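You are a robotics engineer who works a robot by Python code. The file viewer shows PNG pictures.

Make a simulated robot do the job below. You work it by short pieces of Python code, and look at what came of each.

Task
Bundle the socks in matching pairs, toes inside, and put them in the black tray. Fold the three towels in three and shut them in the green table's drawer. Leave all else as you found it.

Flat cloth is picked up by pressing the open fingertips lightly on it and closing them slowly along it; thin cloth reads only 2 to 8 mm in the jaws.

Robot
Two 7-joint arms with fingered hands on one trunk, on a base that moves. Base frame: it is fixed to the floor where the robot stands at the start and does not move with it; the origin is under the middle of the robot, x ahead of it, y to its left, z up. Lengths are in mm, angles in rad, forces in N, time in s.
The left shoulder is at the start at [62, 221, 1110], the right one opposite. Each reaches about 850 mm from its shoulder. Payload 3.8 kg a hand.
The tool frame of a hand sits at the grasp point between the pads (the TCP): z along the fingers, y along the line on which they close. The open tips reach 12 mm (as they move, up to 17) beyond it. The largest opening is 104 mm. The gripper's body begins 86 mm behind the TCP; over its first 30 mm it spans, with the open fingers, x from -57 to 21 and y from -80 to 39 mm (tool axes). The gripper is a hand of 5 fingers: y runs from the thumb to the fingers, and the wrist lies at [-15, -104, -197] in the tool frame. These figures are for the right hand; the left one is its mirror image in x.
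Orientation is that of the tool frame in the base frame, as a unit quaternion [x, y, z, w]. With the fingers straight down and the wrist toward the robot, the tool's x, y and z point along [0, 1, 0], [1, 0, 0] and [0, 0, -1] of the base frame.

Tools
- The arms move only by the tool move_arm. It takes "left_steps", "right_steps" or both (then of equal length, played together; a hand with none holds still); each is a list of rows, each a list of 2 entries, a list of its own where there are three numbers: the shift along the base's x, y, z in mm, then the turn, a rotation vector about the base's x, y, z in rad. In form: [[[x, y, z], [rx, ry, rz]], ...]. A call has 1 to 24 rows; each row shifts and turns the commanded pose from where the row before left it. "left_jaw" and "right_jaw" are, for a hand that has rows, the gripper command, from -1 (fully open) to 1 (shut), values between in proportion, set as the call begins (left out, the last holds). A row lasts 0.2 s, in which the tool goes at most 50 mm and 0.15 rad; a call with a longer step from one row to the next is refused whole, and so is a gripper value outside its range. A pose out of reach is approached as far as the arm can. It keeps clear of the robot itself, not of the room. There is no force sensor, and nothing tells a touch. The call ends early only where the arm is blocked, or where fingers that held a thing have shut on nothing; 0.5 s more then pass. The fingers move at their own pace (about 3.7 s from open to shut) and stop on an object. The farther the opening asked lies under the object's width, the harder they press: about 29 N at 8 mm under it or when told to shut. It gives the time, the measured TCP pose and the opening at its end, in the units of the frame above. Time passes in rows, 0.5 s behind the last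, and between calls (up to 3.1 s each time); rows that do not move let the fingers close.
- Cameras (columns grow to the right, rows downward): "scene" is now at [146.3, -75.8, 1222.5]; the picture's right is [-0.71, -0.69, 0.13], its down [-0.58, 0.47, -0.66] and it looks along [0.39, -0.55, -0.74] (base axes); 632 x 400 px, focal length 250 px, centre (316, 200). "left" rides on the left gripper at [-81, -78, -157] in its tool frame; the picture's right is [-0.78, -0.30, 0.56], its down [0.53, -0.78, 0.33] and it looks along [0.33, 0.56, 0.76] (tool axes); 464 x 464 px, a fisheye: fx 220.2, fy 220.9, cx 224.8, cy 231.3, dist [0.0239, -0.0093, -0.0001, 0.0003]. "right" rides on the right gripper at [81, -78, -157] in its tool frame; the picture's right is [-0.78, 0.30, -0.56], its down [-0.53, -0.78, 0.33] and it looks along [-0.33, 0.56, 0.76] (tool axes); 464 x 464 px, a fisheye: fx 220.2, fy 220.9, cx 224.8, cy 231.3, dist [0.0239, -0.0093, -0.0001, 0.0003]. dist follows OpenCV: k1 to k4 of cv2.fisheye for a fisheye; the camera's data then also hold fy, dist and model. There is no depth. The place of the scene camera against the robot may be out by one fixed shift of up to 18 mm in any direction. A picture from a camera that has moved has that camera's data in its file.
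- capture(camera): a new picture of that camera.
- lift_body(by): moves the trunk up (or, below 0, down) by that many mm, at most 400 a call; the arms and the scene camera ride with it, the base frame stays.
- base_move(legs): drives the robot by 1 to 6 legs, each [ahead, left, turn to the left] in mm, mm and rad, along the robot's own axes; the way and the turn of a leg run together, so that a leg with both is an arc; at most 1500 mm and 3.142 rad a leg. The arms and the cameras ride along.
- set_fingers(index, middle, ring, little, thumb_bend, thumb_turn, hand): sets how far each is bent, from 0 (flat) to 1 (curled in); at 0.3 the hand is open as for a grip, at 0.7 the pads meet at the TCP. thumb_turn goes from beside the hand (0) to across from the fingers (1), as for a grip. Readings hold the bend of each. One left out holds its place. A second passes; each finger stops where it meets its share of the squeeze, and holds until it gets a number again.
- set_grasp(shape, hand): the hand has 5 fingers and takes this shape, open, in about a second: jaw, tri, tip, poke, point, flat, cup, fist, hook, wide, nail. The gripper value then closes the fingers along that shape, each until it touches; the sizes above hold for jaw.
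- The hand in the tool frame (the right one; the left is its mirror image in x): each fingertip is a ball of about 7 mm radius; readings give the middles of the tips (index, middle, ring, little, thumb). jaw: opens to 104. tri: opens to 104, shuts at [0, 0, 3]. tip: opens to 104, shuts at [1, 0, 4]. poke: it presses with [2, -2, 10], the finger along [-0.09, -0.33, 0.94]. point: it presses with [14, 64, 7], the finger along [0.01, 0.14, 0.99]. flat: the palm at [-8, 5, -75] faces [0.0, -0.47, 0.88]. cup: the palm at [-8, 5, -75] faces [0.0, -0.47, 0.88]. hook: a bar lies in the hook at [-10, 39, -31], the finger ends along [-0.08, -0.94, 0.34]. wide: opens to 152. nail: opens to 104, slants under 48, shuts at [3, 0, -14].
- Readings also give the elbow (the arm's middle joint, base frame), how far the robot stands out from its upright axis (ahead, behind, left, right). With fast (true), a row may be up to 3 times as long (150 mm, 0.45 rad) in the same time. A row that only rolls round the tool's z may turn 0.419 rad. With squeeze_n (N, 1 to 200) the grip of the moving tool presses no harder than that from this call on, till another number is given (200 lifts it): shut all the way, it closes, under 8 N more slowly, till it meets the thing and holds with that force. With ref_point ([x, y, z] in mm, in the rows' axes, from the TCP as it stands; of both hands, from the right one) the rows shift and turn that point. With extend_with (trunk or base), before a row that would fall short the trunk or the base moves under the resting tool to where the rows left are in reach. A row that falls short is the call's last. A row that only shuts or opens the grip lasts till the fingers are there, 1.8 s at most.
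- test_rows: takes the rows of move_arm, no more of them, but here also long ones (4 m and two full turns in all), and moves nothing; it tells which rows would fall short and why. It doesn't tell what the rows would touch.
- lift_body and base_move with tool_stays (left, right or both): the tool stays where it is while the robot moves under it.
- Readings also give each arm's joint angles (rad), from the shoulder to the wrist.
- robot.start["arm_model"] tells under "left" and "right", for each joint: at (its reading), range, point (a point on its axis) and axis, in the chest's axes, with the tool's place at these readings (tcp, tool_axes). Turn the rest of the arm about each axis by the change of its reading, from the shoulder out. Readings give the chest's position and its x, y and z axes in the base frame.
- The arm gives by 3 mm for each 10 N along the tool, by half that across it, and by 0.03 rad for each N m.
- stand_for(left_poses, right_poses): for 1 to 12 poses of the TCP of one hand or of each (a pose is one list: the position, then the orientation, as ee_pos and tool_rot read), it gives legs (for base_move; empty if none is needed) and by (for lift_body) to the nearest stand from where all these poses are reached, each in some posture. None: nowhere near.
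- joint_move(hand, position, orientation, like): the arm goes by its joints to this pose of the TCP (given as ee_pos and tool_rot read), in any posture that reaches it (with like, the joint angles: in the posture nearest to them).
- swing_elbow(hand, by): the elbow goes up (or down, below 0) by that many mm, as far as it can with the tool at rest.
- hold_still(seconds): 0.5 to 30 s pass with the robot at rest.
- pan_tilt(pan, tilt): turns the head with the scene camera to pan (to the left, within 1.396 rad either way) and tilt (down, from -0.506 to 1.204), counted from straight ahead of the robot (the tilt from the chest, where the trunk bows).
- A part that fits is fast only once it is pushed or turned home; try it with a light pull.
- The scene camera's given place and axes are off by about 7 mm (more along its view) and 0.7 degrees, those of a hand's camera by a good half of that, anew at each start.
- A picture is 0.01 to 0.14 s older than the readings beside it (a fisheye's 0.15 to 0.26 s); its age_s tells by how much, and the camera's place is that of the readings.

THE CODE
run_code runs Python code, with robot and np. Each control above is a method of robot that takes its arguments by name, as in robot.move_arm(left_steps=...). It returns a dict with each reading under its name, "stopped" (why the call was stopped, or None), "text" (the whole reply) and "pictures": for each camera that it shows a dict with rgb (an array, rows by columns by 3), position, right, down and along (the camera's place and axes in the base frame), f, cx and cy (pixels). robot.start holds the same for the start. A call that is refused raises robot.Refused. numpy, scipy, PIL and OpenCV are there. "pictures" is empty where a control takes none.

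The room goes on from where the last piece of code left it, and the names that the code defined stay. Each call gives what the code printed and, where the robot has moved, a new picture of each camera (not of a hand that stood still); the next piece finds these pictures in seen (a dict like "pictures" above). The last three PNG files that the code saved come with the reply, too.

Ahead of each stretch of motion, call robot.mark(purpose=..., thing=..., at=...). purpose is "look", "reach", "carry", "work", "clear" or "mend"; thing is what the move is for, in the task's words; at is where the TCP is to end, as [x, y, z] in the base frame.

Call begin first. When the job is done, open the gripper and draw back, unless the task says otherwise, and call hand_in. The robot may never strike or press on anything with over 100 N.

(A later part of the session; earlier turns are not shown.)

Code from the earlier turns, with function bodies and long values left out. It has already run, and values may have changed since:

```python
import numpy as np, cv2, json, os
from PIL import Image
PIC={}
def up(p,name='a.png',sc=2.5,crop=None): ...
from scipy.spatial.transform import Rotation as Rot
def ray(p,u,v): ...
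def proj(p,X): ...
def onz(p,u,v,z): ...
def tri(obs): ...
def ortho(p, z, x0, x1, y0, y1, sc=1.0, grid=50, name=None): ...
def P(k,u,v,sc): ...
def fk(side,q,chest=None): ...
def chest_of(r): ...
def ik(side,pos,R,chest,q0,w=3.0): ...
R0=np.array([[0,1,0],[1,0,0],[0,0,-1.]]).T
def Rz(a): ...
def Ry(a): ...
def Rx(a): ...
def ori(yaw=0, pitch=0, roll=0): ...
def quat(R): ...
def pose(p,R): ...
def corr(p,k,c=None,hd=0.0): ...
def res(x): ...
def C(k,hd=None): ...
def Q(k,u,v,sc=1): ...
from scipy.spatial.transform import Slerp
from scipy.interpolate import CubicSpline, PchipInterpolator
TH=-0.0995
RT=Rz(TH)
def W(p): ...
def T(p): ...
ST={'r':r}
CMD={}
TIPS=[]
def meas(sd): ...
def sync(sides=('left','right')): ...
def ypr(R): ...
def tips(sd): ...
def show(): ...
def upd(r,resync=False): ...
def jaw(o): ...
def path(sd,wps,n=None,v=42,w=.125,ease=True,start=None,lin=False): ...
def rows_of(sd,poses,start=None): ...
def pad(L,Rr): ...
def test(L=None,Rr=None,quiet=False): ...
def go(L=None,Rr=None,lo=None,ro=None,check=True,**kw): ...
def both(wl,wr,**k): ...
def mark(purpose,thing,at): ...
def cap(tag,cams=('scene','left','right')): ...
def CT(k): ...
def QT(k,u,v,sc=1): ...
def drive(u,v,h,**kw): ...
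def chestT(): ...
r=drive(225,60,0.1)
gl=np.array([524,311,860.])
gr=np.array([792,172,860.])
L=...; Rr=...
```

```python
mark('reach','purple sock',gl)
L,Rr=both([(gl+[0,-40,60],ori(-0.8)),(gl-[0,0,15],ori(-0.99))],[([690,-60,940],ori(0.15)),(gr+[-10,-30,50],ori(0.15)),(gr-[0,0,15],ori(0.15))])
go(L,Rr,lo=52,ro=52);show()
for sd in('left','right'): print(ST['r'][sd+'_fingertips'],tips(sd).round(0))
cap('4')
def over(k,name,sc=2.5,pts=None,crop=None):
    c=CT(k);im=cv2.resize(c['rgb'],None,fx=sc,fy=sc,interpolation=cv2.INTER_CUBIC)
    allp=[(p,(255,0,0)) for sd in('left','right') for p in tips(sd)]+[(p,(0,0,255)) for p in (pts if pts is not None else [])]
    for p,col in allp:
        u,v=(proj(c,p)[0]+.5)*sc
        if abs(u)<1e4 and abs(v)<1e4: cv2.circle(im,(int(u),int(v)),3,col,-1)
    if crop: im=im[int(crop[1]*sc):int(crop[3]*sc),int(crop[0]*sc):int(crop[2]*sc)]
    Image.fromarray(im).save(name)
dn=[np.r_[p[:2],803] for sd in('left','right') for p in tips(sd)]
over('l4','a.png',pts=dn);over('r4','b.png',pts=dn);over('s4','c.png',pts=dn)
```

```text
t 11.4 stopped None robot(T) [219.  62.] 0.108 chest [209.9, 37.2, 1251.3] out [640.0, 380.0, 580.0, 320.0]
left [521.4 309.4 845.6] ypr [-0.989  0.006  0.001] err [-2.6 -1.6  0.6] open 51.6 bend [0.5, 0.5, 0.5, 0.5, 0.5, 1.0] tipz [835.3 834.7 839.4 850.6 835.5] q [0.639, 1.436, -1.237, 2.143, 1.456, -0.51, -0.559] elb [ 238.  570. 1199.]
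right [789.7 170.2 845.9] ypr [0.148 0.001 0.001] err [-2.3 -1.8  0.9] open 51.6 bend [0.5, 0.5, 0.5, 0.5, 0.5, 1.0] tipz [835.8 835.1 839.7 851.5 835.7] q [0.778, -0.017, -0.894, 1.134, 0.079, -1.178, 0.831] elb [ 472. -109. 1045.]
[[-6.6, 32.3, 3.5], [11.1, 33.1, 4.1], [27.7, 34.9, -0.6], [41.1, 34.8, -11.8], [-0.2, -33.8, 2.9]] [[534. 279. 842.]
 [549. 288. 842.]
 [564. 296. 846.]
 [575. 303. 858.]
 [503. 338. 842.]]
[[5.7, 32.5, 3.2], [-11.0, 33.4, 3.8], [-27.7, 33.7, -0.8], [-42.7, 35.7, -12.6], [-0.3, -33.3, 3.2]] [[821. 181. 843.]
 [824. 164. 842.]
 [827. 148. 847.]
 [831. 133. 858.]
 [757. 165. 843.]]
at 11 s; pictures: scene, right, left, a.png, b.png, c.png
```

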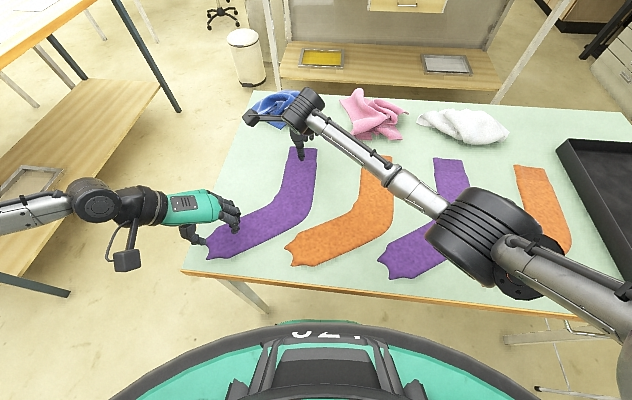

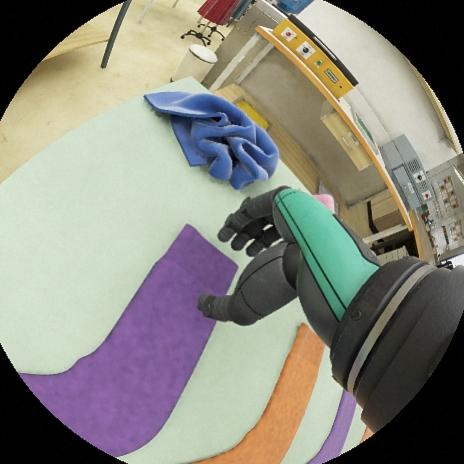

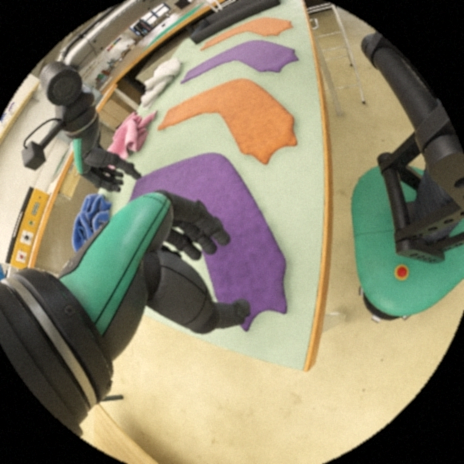

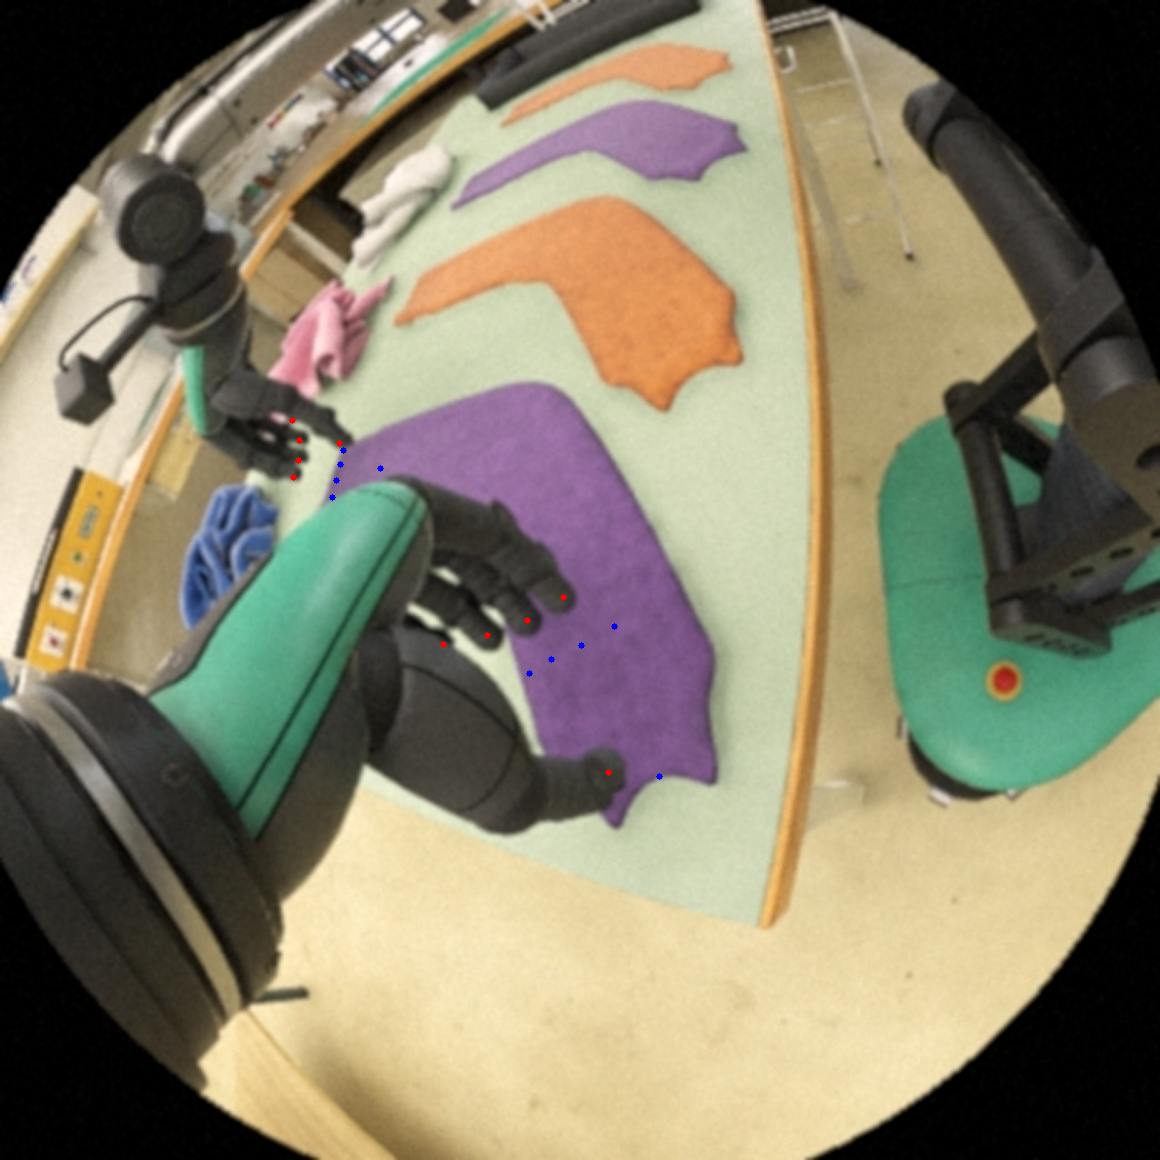

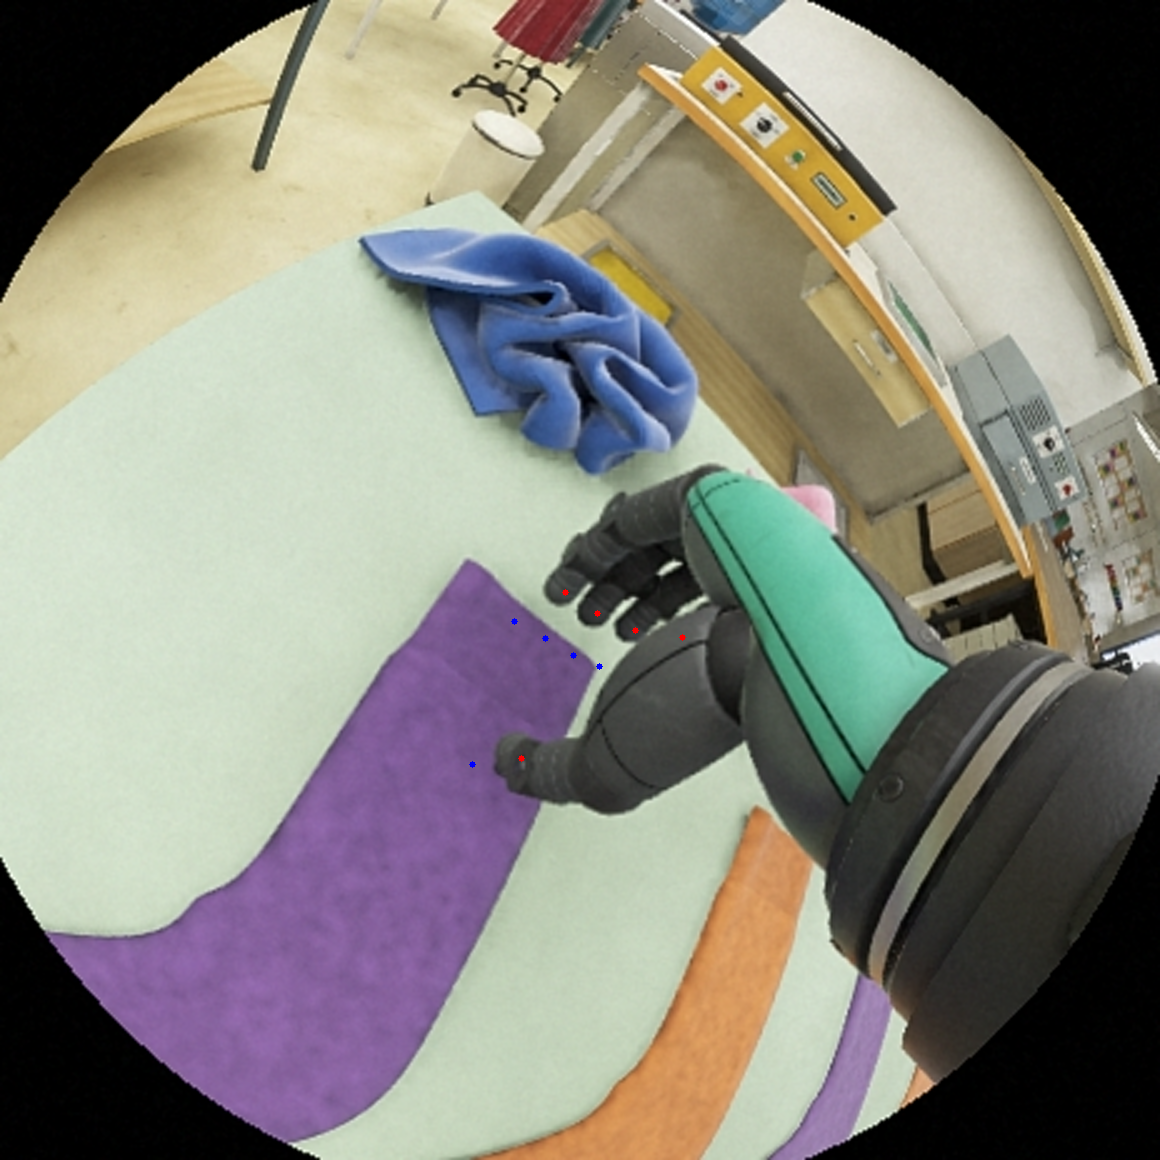

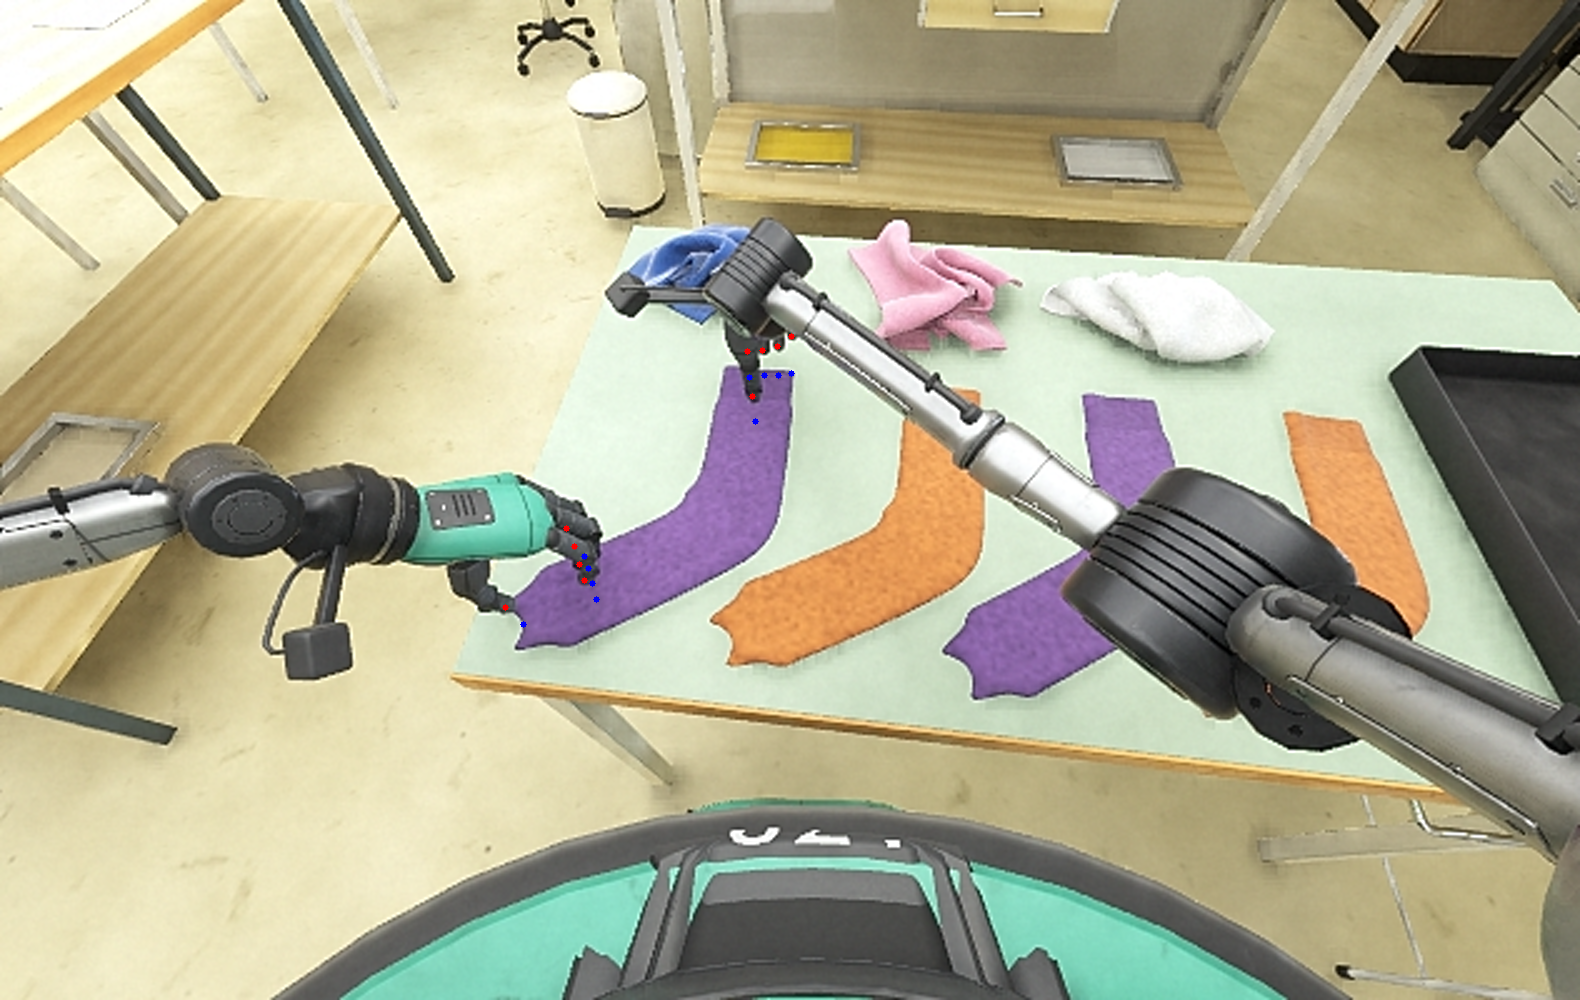

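```python
sync()
gl=np.array([526,303,812.]);gr=np.array([786,174,812.])
mark('reach','purple sock',gl)
L,Rr=both([(gl+[0,0,15],ori(-.99)),(gl,None)],[(gr+[0,0,15],ori(.15)),(gr,None)],v=10)
go(L,Rr);show()
for sd in('left','right'): print(ST['r'][sd+'_fingertips'])
cap('5');over('l5','a.png',4,crop=(130,150,350,370));over('r5','b.png',4,crop=(110,170,330,390))
```

```text
t 13.0 stopped None robot(T) [219.  62.] 0.108 chest [209.2, 37.0, 1251.4] out [640.0, 380.0, 570.0, 320.0]
left [526.  303.3 814. ] ypr [-0.989  0.003  0.005] err [-0.   0.3  2. ] open 51.6 bend [0.5, 0.51, 0.5, 0.5, 0.5, 1.0] tipz [803.6 803.1 807.9 819.1 804. ] q [0.609, 1.349, -1.262, 2.063, 1.381, -0.482, -0.543] elb [ 249.  564. 1177.]
right [786.3 174.7 813.3] ypr [0.148 0.003 0.003] err [0.3 0.7 1.3] open 51.6 bend [0.5, 0.5, 0.5, 0.5, 0.5, 1.0] tipz [803.2 802.6 807.1 818.9 803. ] q [0.798, -0.019, -0.988, 1.037, 0.101, -1.087, 0.908] elb [ 474. -106. 1048.]
[[-6.6, 32.3, 3.5], [10.7, 32.3, 4.1], [27.7, 34.9, -0.6], [41.1, 34.8, -11.8], [-0.2, -33.8, 2.9]]
[[5.7, 32.5, 3.2], [-11.0, 33.4, 3.8], [-27.7, 33.7, -0.8], [-42.7, 35.7, -12.6], [-0.3, -33.3, 3.2]]
at 13 s; pictures: scene, right, left, a.png, b.png
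```

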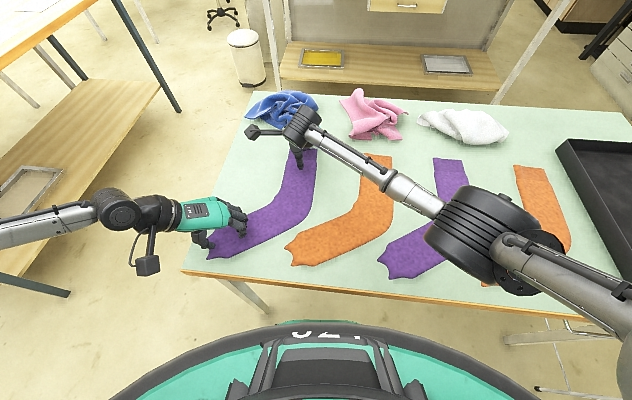

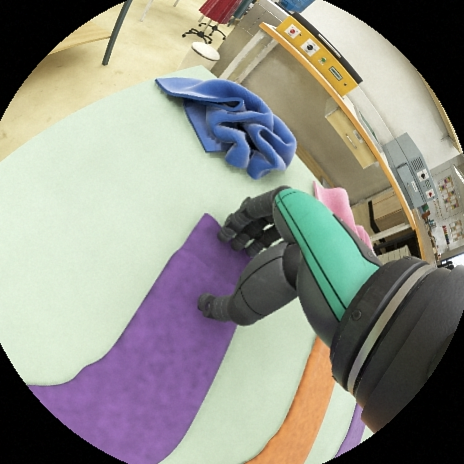

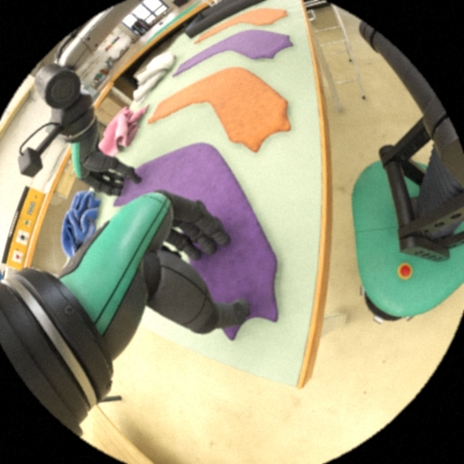

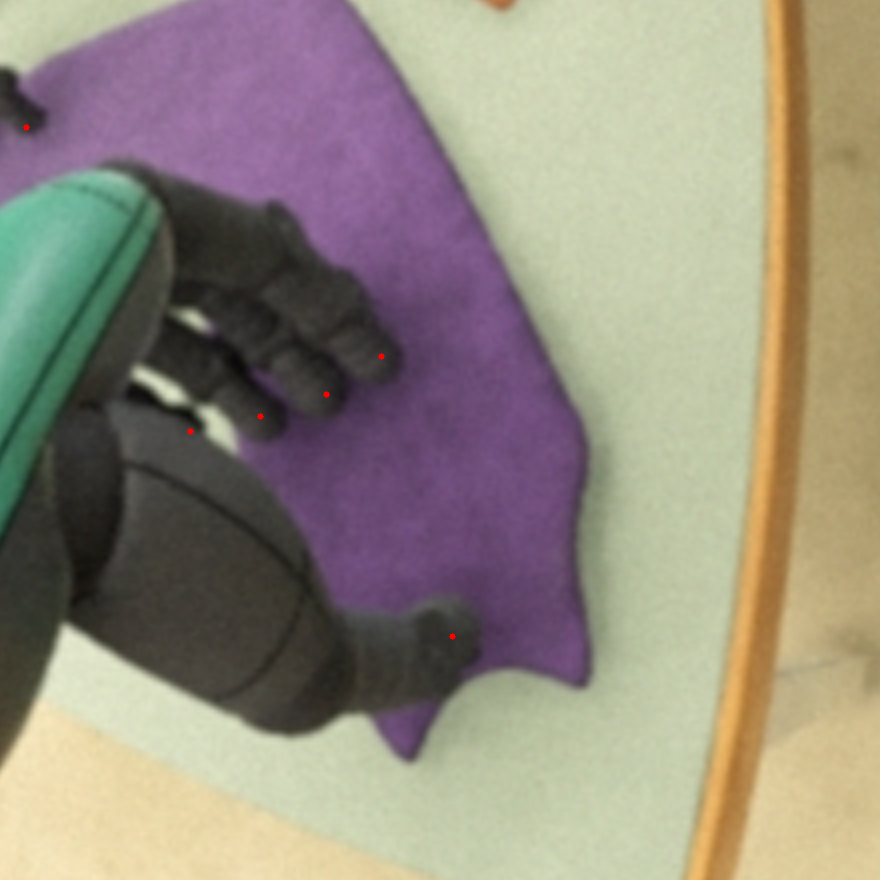

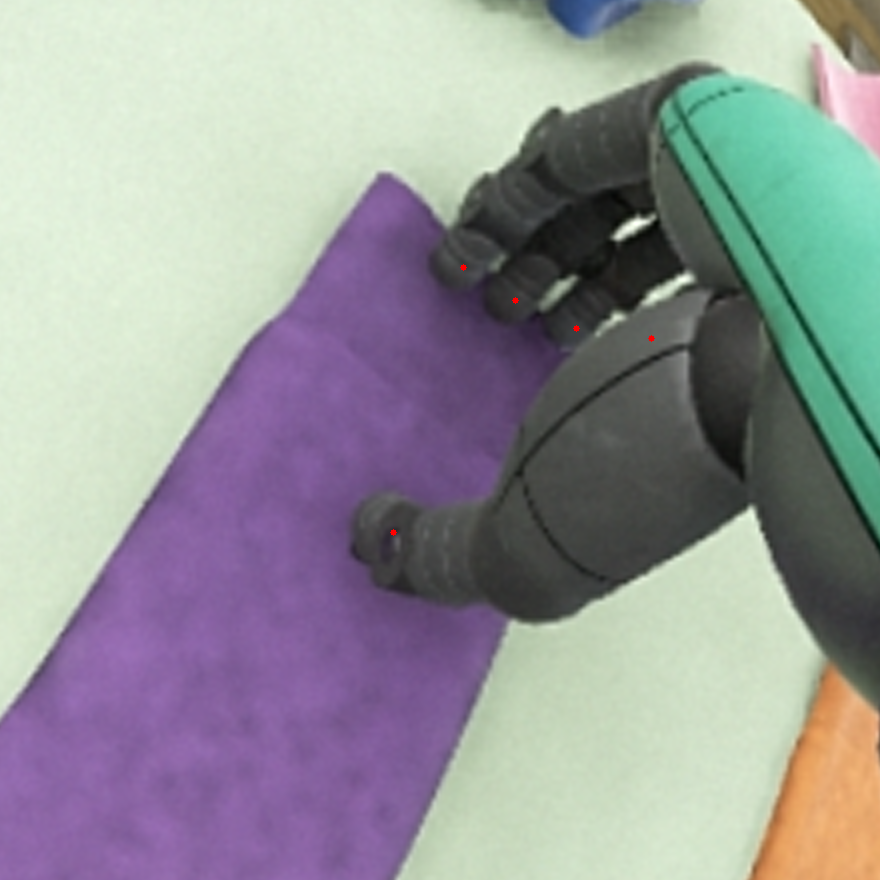

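```python
mark('reach','purple sock',gl)
L=[(gl-[0,0,1],ori(-.99))]*11;Rr=[(gr-[0,0,2],ori(.15))]*11
go(L,Rr,lo=0,ro=0);show()
for sd in('left','right'): print(ST['r'][sd+'_fingertips'])
cap('6');over('l6','a.png',4,crop=(130,150,350,370));over('r6','b.png',4,crop=(110,170,330,390))
```

```text
t 15.7 stopped None robot(T) [219.  62.] 0.108 chest [208.5, 36.8, 1251.5] out [620.0, 380.0, 570.0, 320.0]
left [526.8 301.7 815. ] ypr [-0.989  0.006  0.009] err [ 0.8 -1.3  4. ] open 0.0 bend [0.68, 0.7, 0.72, 0.72, 0.7, 1.0] tipz [803.7 803.3 808.4 820.4 803.9] q [0.609, 1.347, -1.262, 2.065, 1.372, -0.48, -0.536] elb [ 249.  564. 1177.]
right [785.2 175.3 812.9] ypr [0.148 0.    0.006] err [-0.8  1.3  2.9] open 0.0 bend [0.71, 0.71, 0.72, 0.72, 0.66, 1.0] tipz [803.1 802.8 804.8 817.4 803.5] q [0.798, -0.023, -0.986, 1.031, 0.105, -1.086, 0.904] elb [ 474. -106. 1048.]
[[-5.3, 9.6, 4.3], [11.2, 4.7, 4.8], [27.0, 0.1, -0.2], [41.7, 1.1, -12.0], [-0.2, -3.2, 4.1]]
[[5.9, 0.7, 2.8], [-10.7, 2.0, 3.0], [-27.0, -0.5, 0.9], [-42.5, 2.0, -11.7], [1.2, -12.7, 2.4]]
at 17 s; pictures: scene, right, left, a.png, b.png
```

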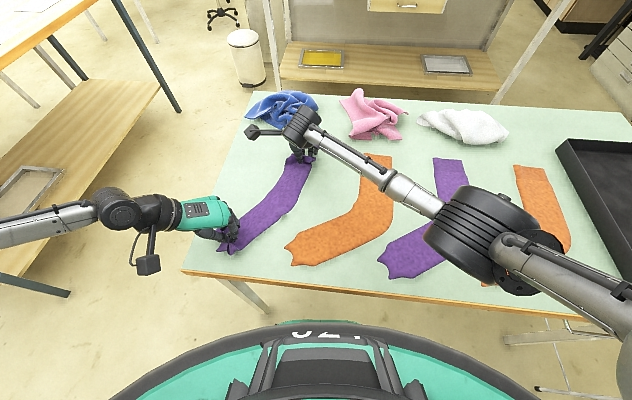

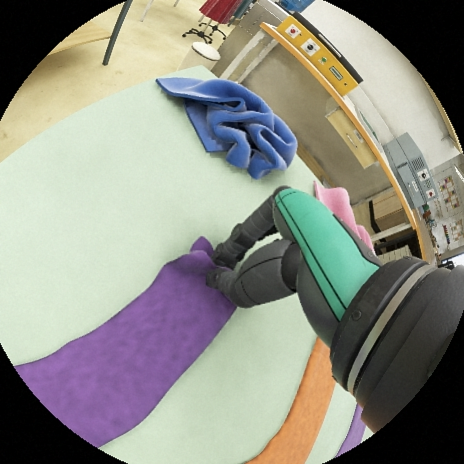

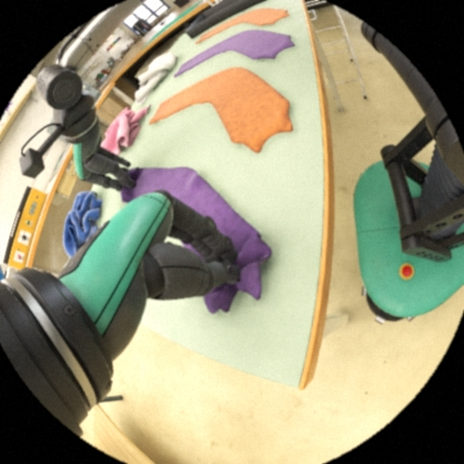

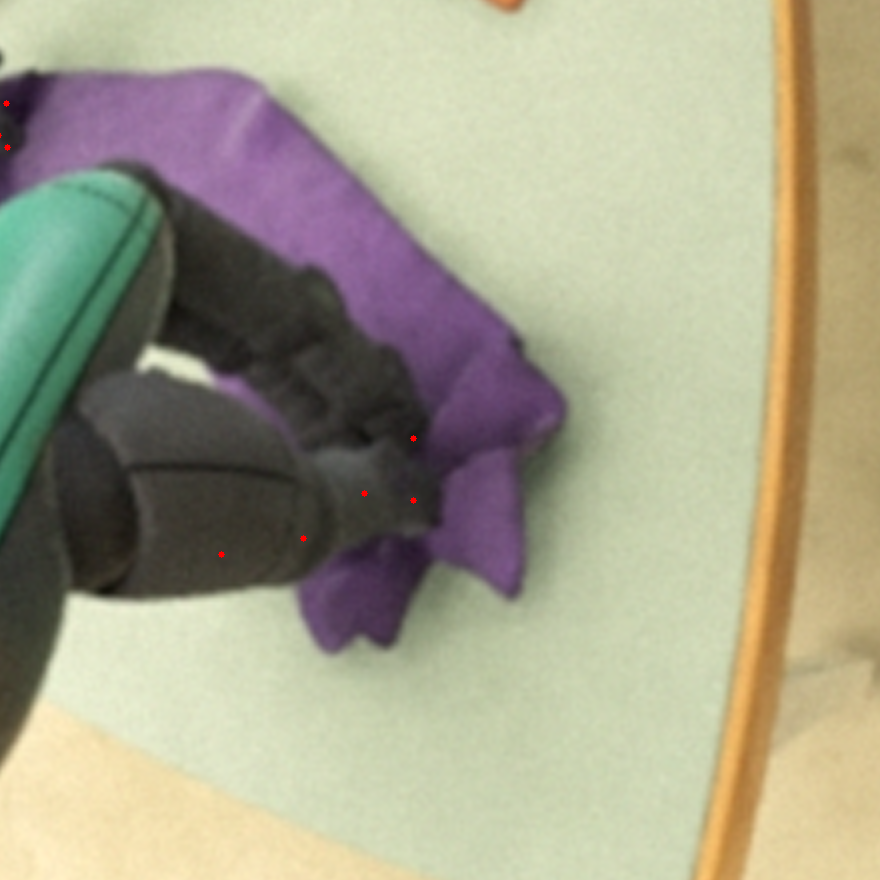

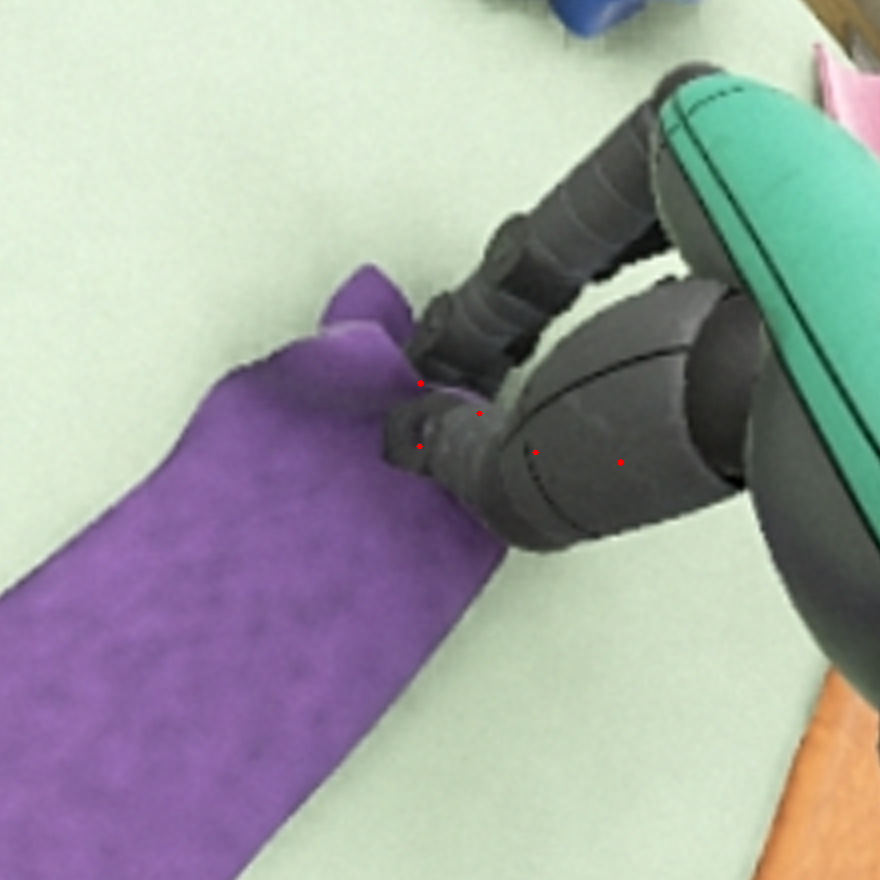

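```python
fd=np.array([np.cos(-.99),np.sin(-.99),0]);nh=np.array([-.437,-.899,0])
al=gl+26*fd;ar=gr+[-26,0,0]
tl=al+[0,-395,0];tr=ar+[-3,-403,0]
mark('carry','purple sock',tl+[0,0,140])
L,Rr=both([(gl+10*fd+[0,0,40],None),(al+[0,-15,140],None)],[(gr+[-10,0,40],None),(ar+[0,-15,140],None)],v=25)
go(L,Rr);show()
cap('7');up(PIC['l7'],'a.png',2);up(PIC['r7'],'b.png',2)
```

```text
t 20.4 stopped None robot(T) [219.  62.] 0.108 chest [210.1, 37.0, 1250.6] out [590.0, 380.0, 580.0, 320.0]
left [540.  266.4 952.7] ypr [-0.989 -0.001  0.004] err [-0.3  0.1  0.7] open 0.0 bend [0.68, 0.7, 0.72, 0.72, 0.7, 1.0] tipz [941.6 940.3 946.  957.9 941.7] q [0.792, 1.431, -1.066, 2.335, 1.429, -0.785, -0.269] elb [ 247.  571. 1210.]
right [760.1 159.5 952. ] ypr [0.148 0.004 0.001] err [0.1 0.5 0. ] open 0.0 bend [0.7, 0.71, 0.72, 0.72, 0.68, 1.0] tipz [940.5 941.3 944.1 956.7 942.1] q [0.848, 0.093, -0.901, 1.499, 0.192, -1.501, 0.848] elb [ 489. -139. 1058.]
at 21 s; pictures: scene, right, left, a.png, b.png
```

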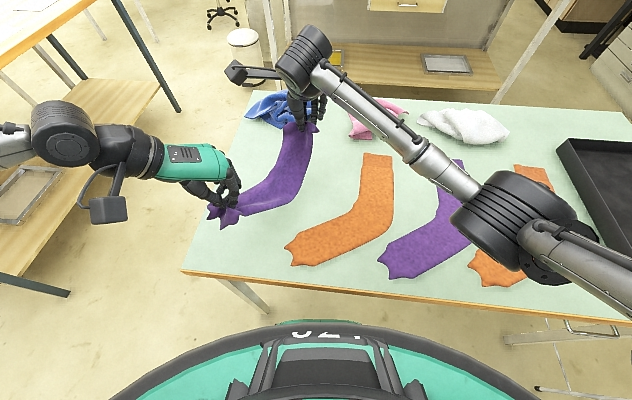

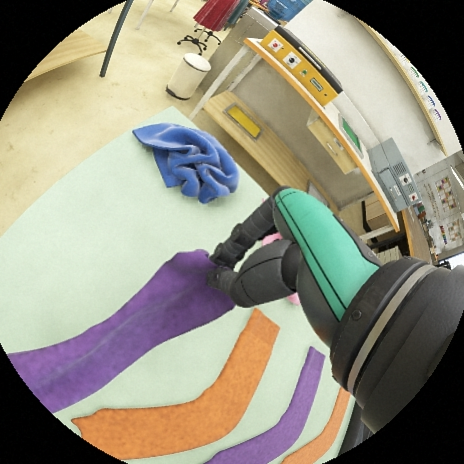

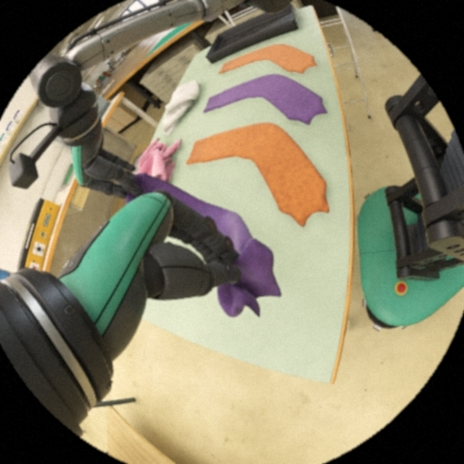

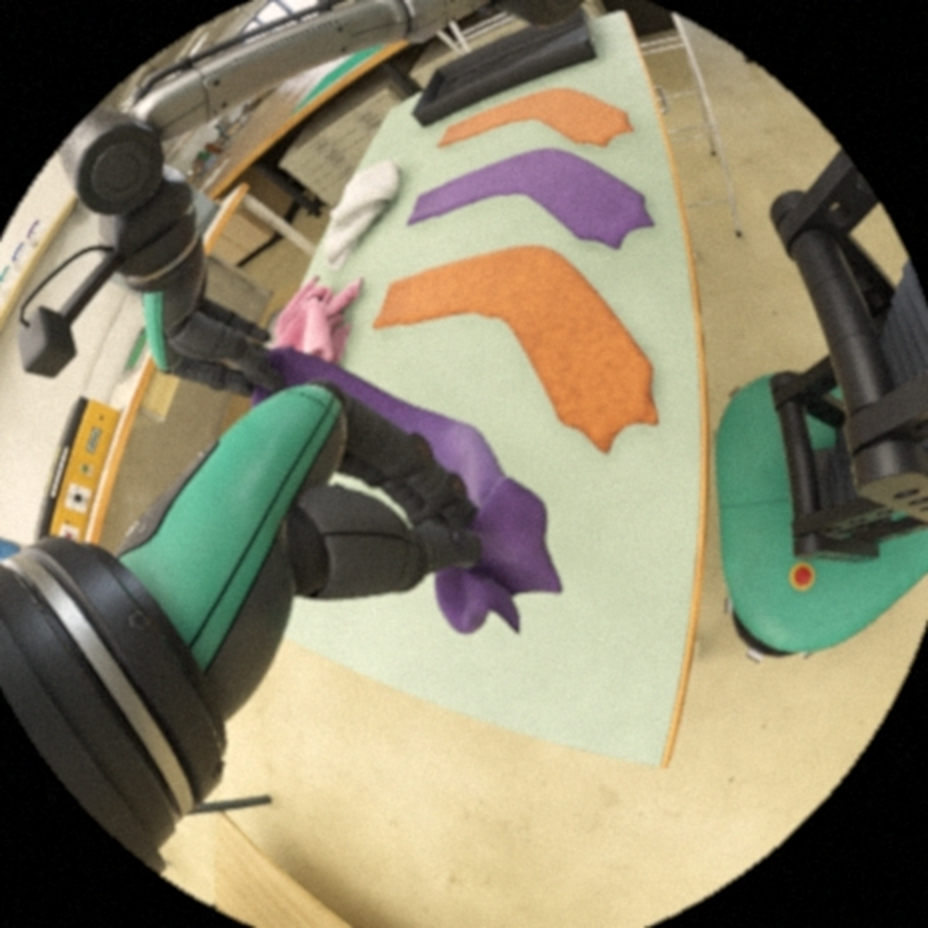

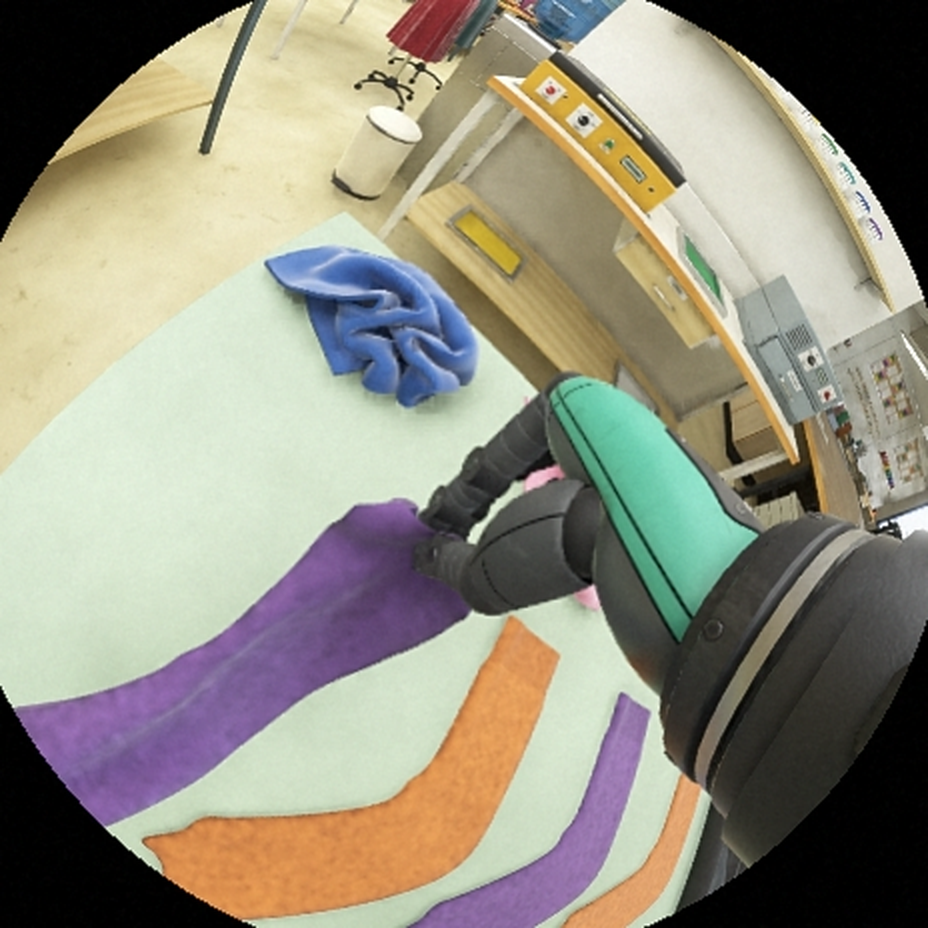

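```python
up(PIC['s7'],'a.png',6,crop=(190,100,350,250))
print(tri([QT('s7',290,203),QT('l7',478,430,2)]))
for z in(840,860,880,900): print(onz(*QT('s7',290,203),z).round(0),onz(*QT('l7',478,430,2),z).round(0))
```

```text
(array([611.4, 168.3, 852. ]), [1.9, 1.9])
[621. 171. 840.] [617. 163. 840.]
[609. 167. 860.] [604. 172. 860.]
[597. 163. 880.] [590. 181. 880.]
[585. 159. 900.] [576. 190. 900.]
at 21 s; pictures: a.png
```

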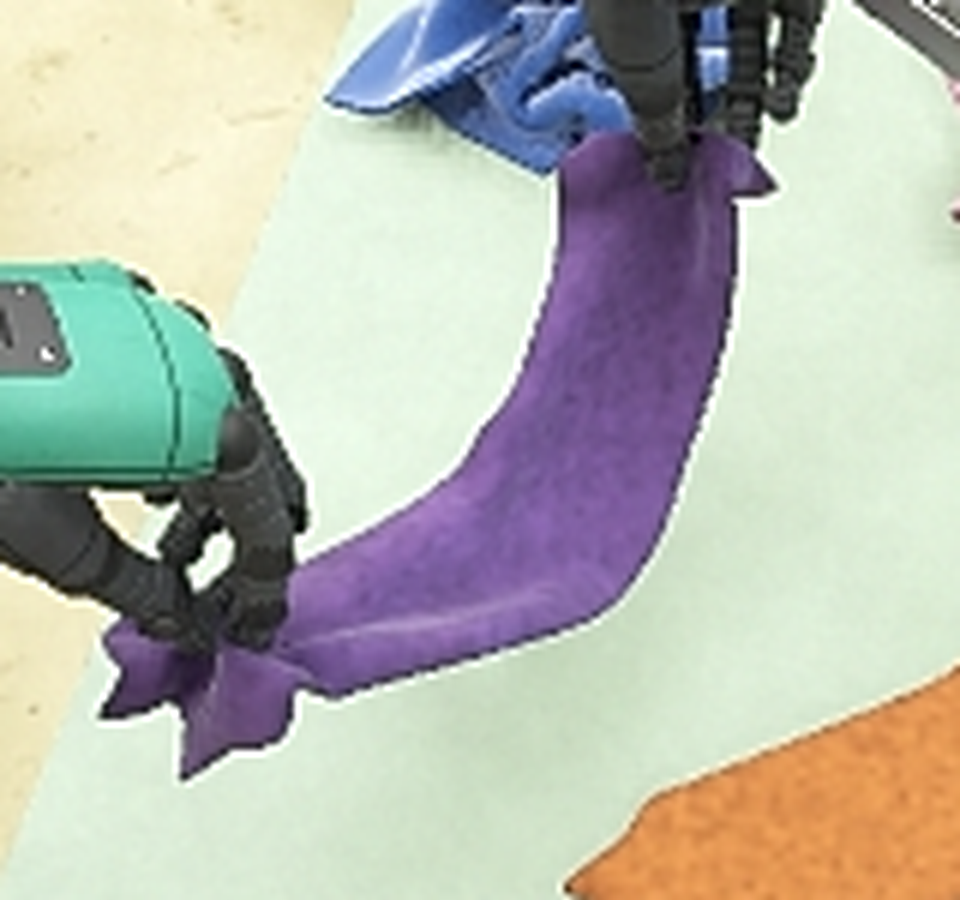

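```python
mark('carry','purple sock',tl+[0,0,6])
arc=[(50,140),(52,100),(27,70),(9,36),(0,6)]
L1,R1=both([(tl+o*nh+[0,0,z],None) for o,z in arc[:2]],[(tr+o*nh+[0,0,z],None) for o,z in arc[:2]],v=35)
pl,pr=L1[-1],R1[-1]
L2=path('left',[(tl+o*nh+[0,0,z],None) for o,z in arc[2:]],n=9,start=pl)
R2=path('right',[(tr+o*nh+[0,0,z],None) for o,z in arc[2:]],n=9,start=pr)
print(len(L1),len(L2))
go(L1+L2,R1+R2);show()
cap('8');ortho(CT('s8'),806,430,900,-400,100,2,50,'a.png');up(PIC['r8'],'b.png',2)
```

```text
15 9
t 25.9 stopped None robot(T) [219.  62.] 0.108 chest [209.4, 37.0, 1251.0] out [550.0, 380.0, 330.0, 520.0]
left [ 539.5 -114.3  820.1] ypr [-0.991  0.001 -0.002] err [-0.7 -0.5  2.1] open 0.0 bend [0.68, 0.7, 0.72, 0.72, 0.7, 1.0] tipz [809.  807.7 813.2 825.  809.1] q [0.855, 0.101, -1.574, 1.639, 0.483, -0.972, 0.56] elb [ 433.  304. 1046.]
right [ 756.8 -228.4  819.4] ypr [ 0.153 -0.     0.   ] err [-0.2  0.6  1.4] open 0.0 bend [0.7, 0.71, 0.72, 0.72, 0.68, 1.0] tipz [807.9 808.7 811.5 824.1 809.5] q [0.225, 0.897, -0.408, 1.655, 0.682, -0.86, 0.356] elb [ 351. -372. 1065.]
at 26 s; pictures: scene, right, left, a.png, b.png
```

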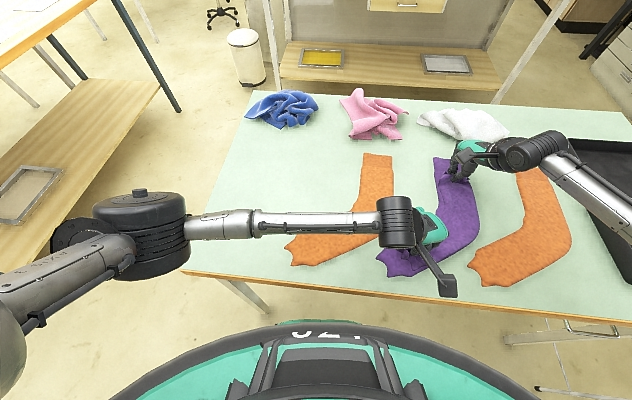

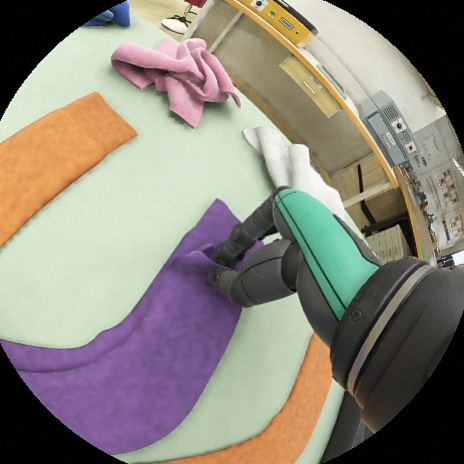

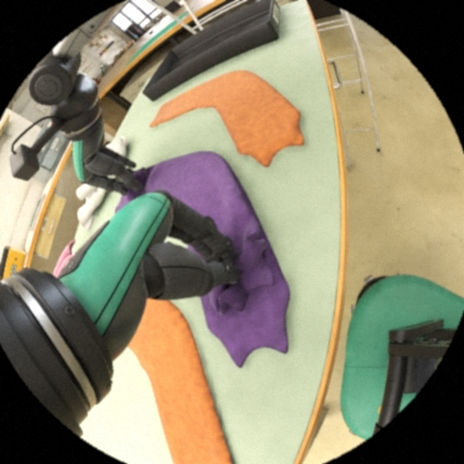

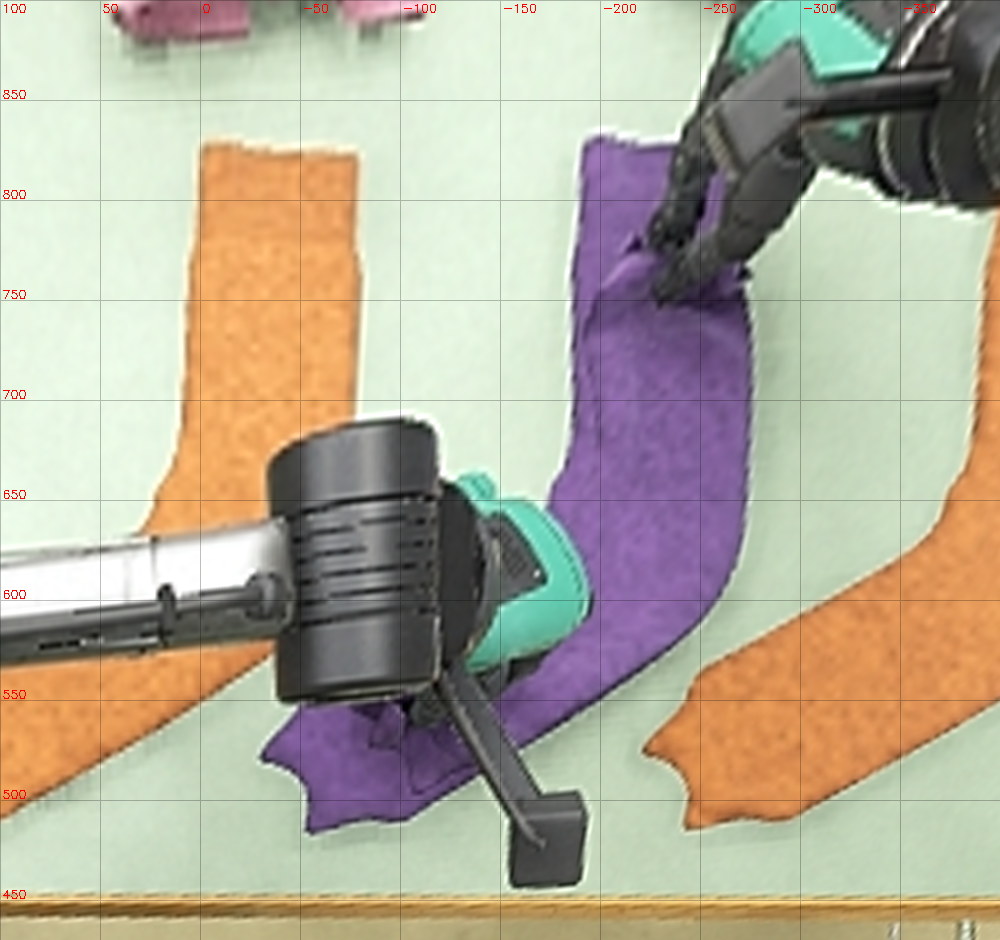

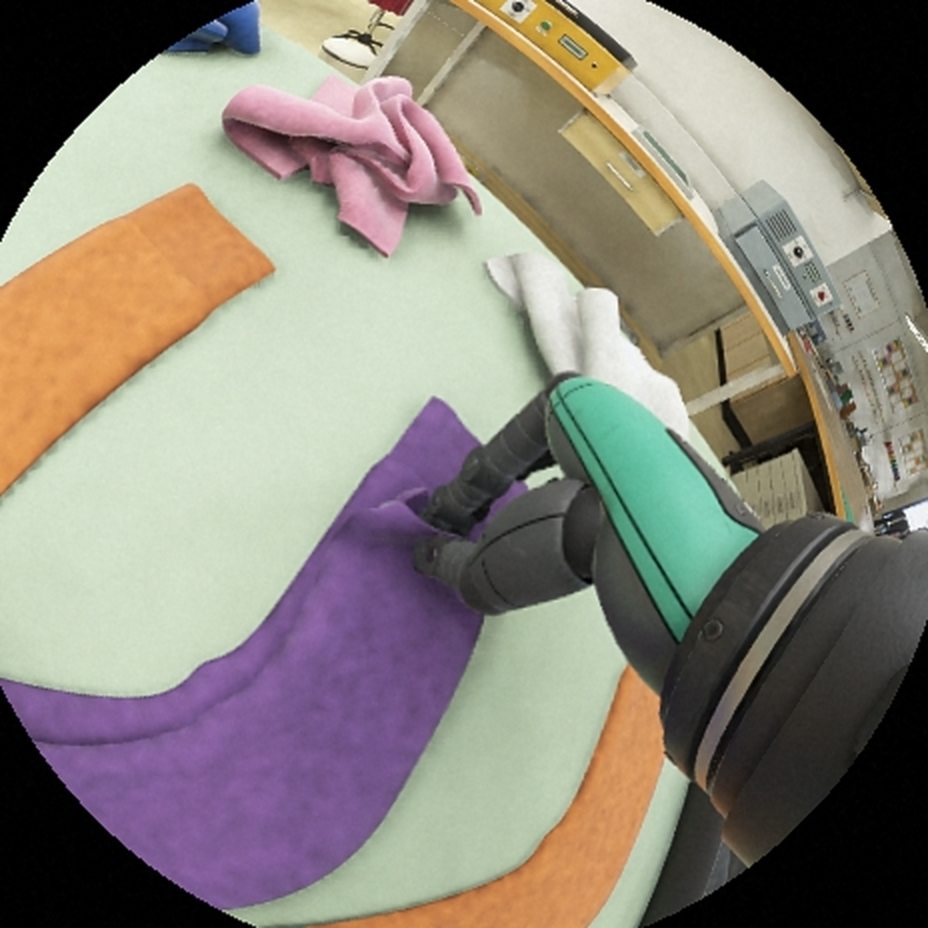

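```python
mark('clear','purple sock',tl-26*fd+[0,0,50])
L=path('left',[(tl-26*fd+[0,0,5],None)],n=9,ease=False);Rr=path('right',[(tr+[26,2,5],None)],n=9,ease=False)
L+=[L[-1]]+path('left',[(tl-26*fd+[0,0,50],None)],n=4,start=L[-1]);Rr+=[Rr[-1]]+path('right',[(tr+[26,2,50],None)],n=4,start=Rr[-1])
go(L,Rr,lo=54,ro=54);show()
cap('9');ortho(CT('s9'),806,430,900,-400,100,2,50,'a.png');up(PIC['r9'],'b.png',2.5);up(PIC['l9'],'c.png',2.5)
```

```text
t 29.5 stopped None robot(T) [219.  62.] 0.108 chest [210.0, 36.9, 1251.5] out [600.0, 380.0, 330.0, 520.0]
left [526.3 -91.1 862.6] ypr [-0.989 -0.001 -0.004] err [0.3 0.9 0.6] open 53.3 bend [0.49, 0.5, 0.49, 0.49, 0.5, 1.0] tipz [851.6 852.  854.2 867.3 852. ] q [0.899, 0.194, -1.546, 1.838, 0.515, -1.082, 0.595] elb [ 438.  331. 1057.]
right [ 783.5 -227.6  861.5] ypr [0.153 0.    0.003] err [ 0.5 -0.6 -0.5] open 53.5 bend [0.49, 0.49, 0.49, 0.49, 0.5, 1.0] tipz [850.3 849.8 854.4 867.1 851.5] q [0.344, 0.888, -0.407, 1.639, 0.737, -0.962, 0.314] elb [ 372. -368. 1073.]
at 30 s; pictures: scene, right, left, a.png, b.png, c.png
```

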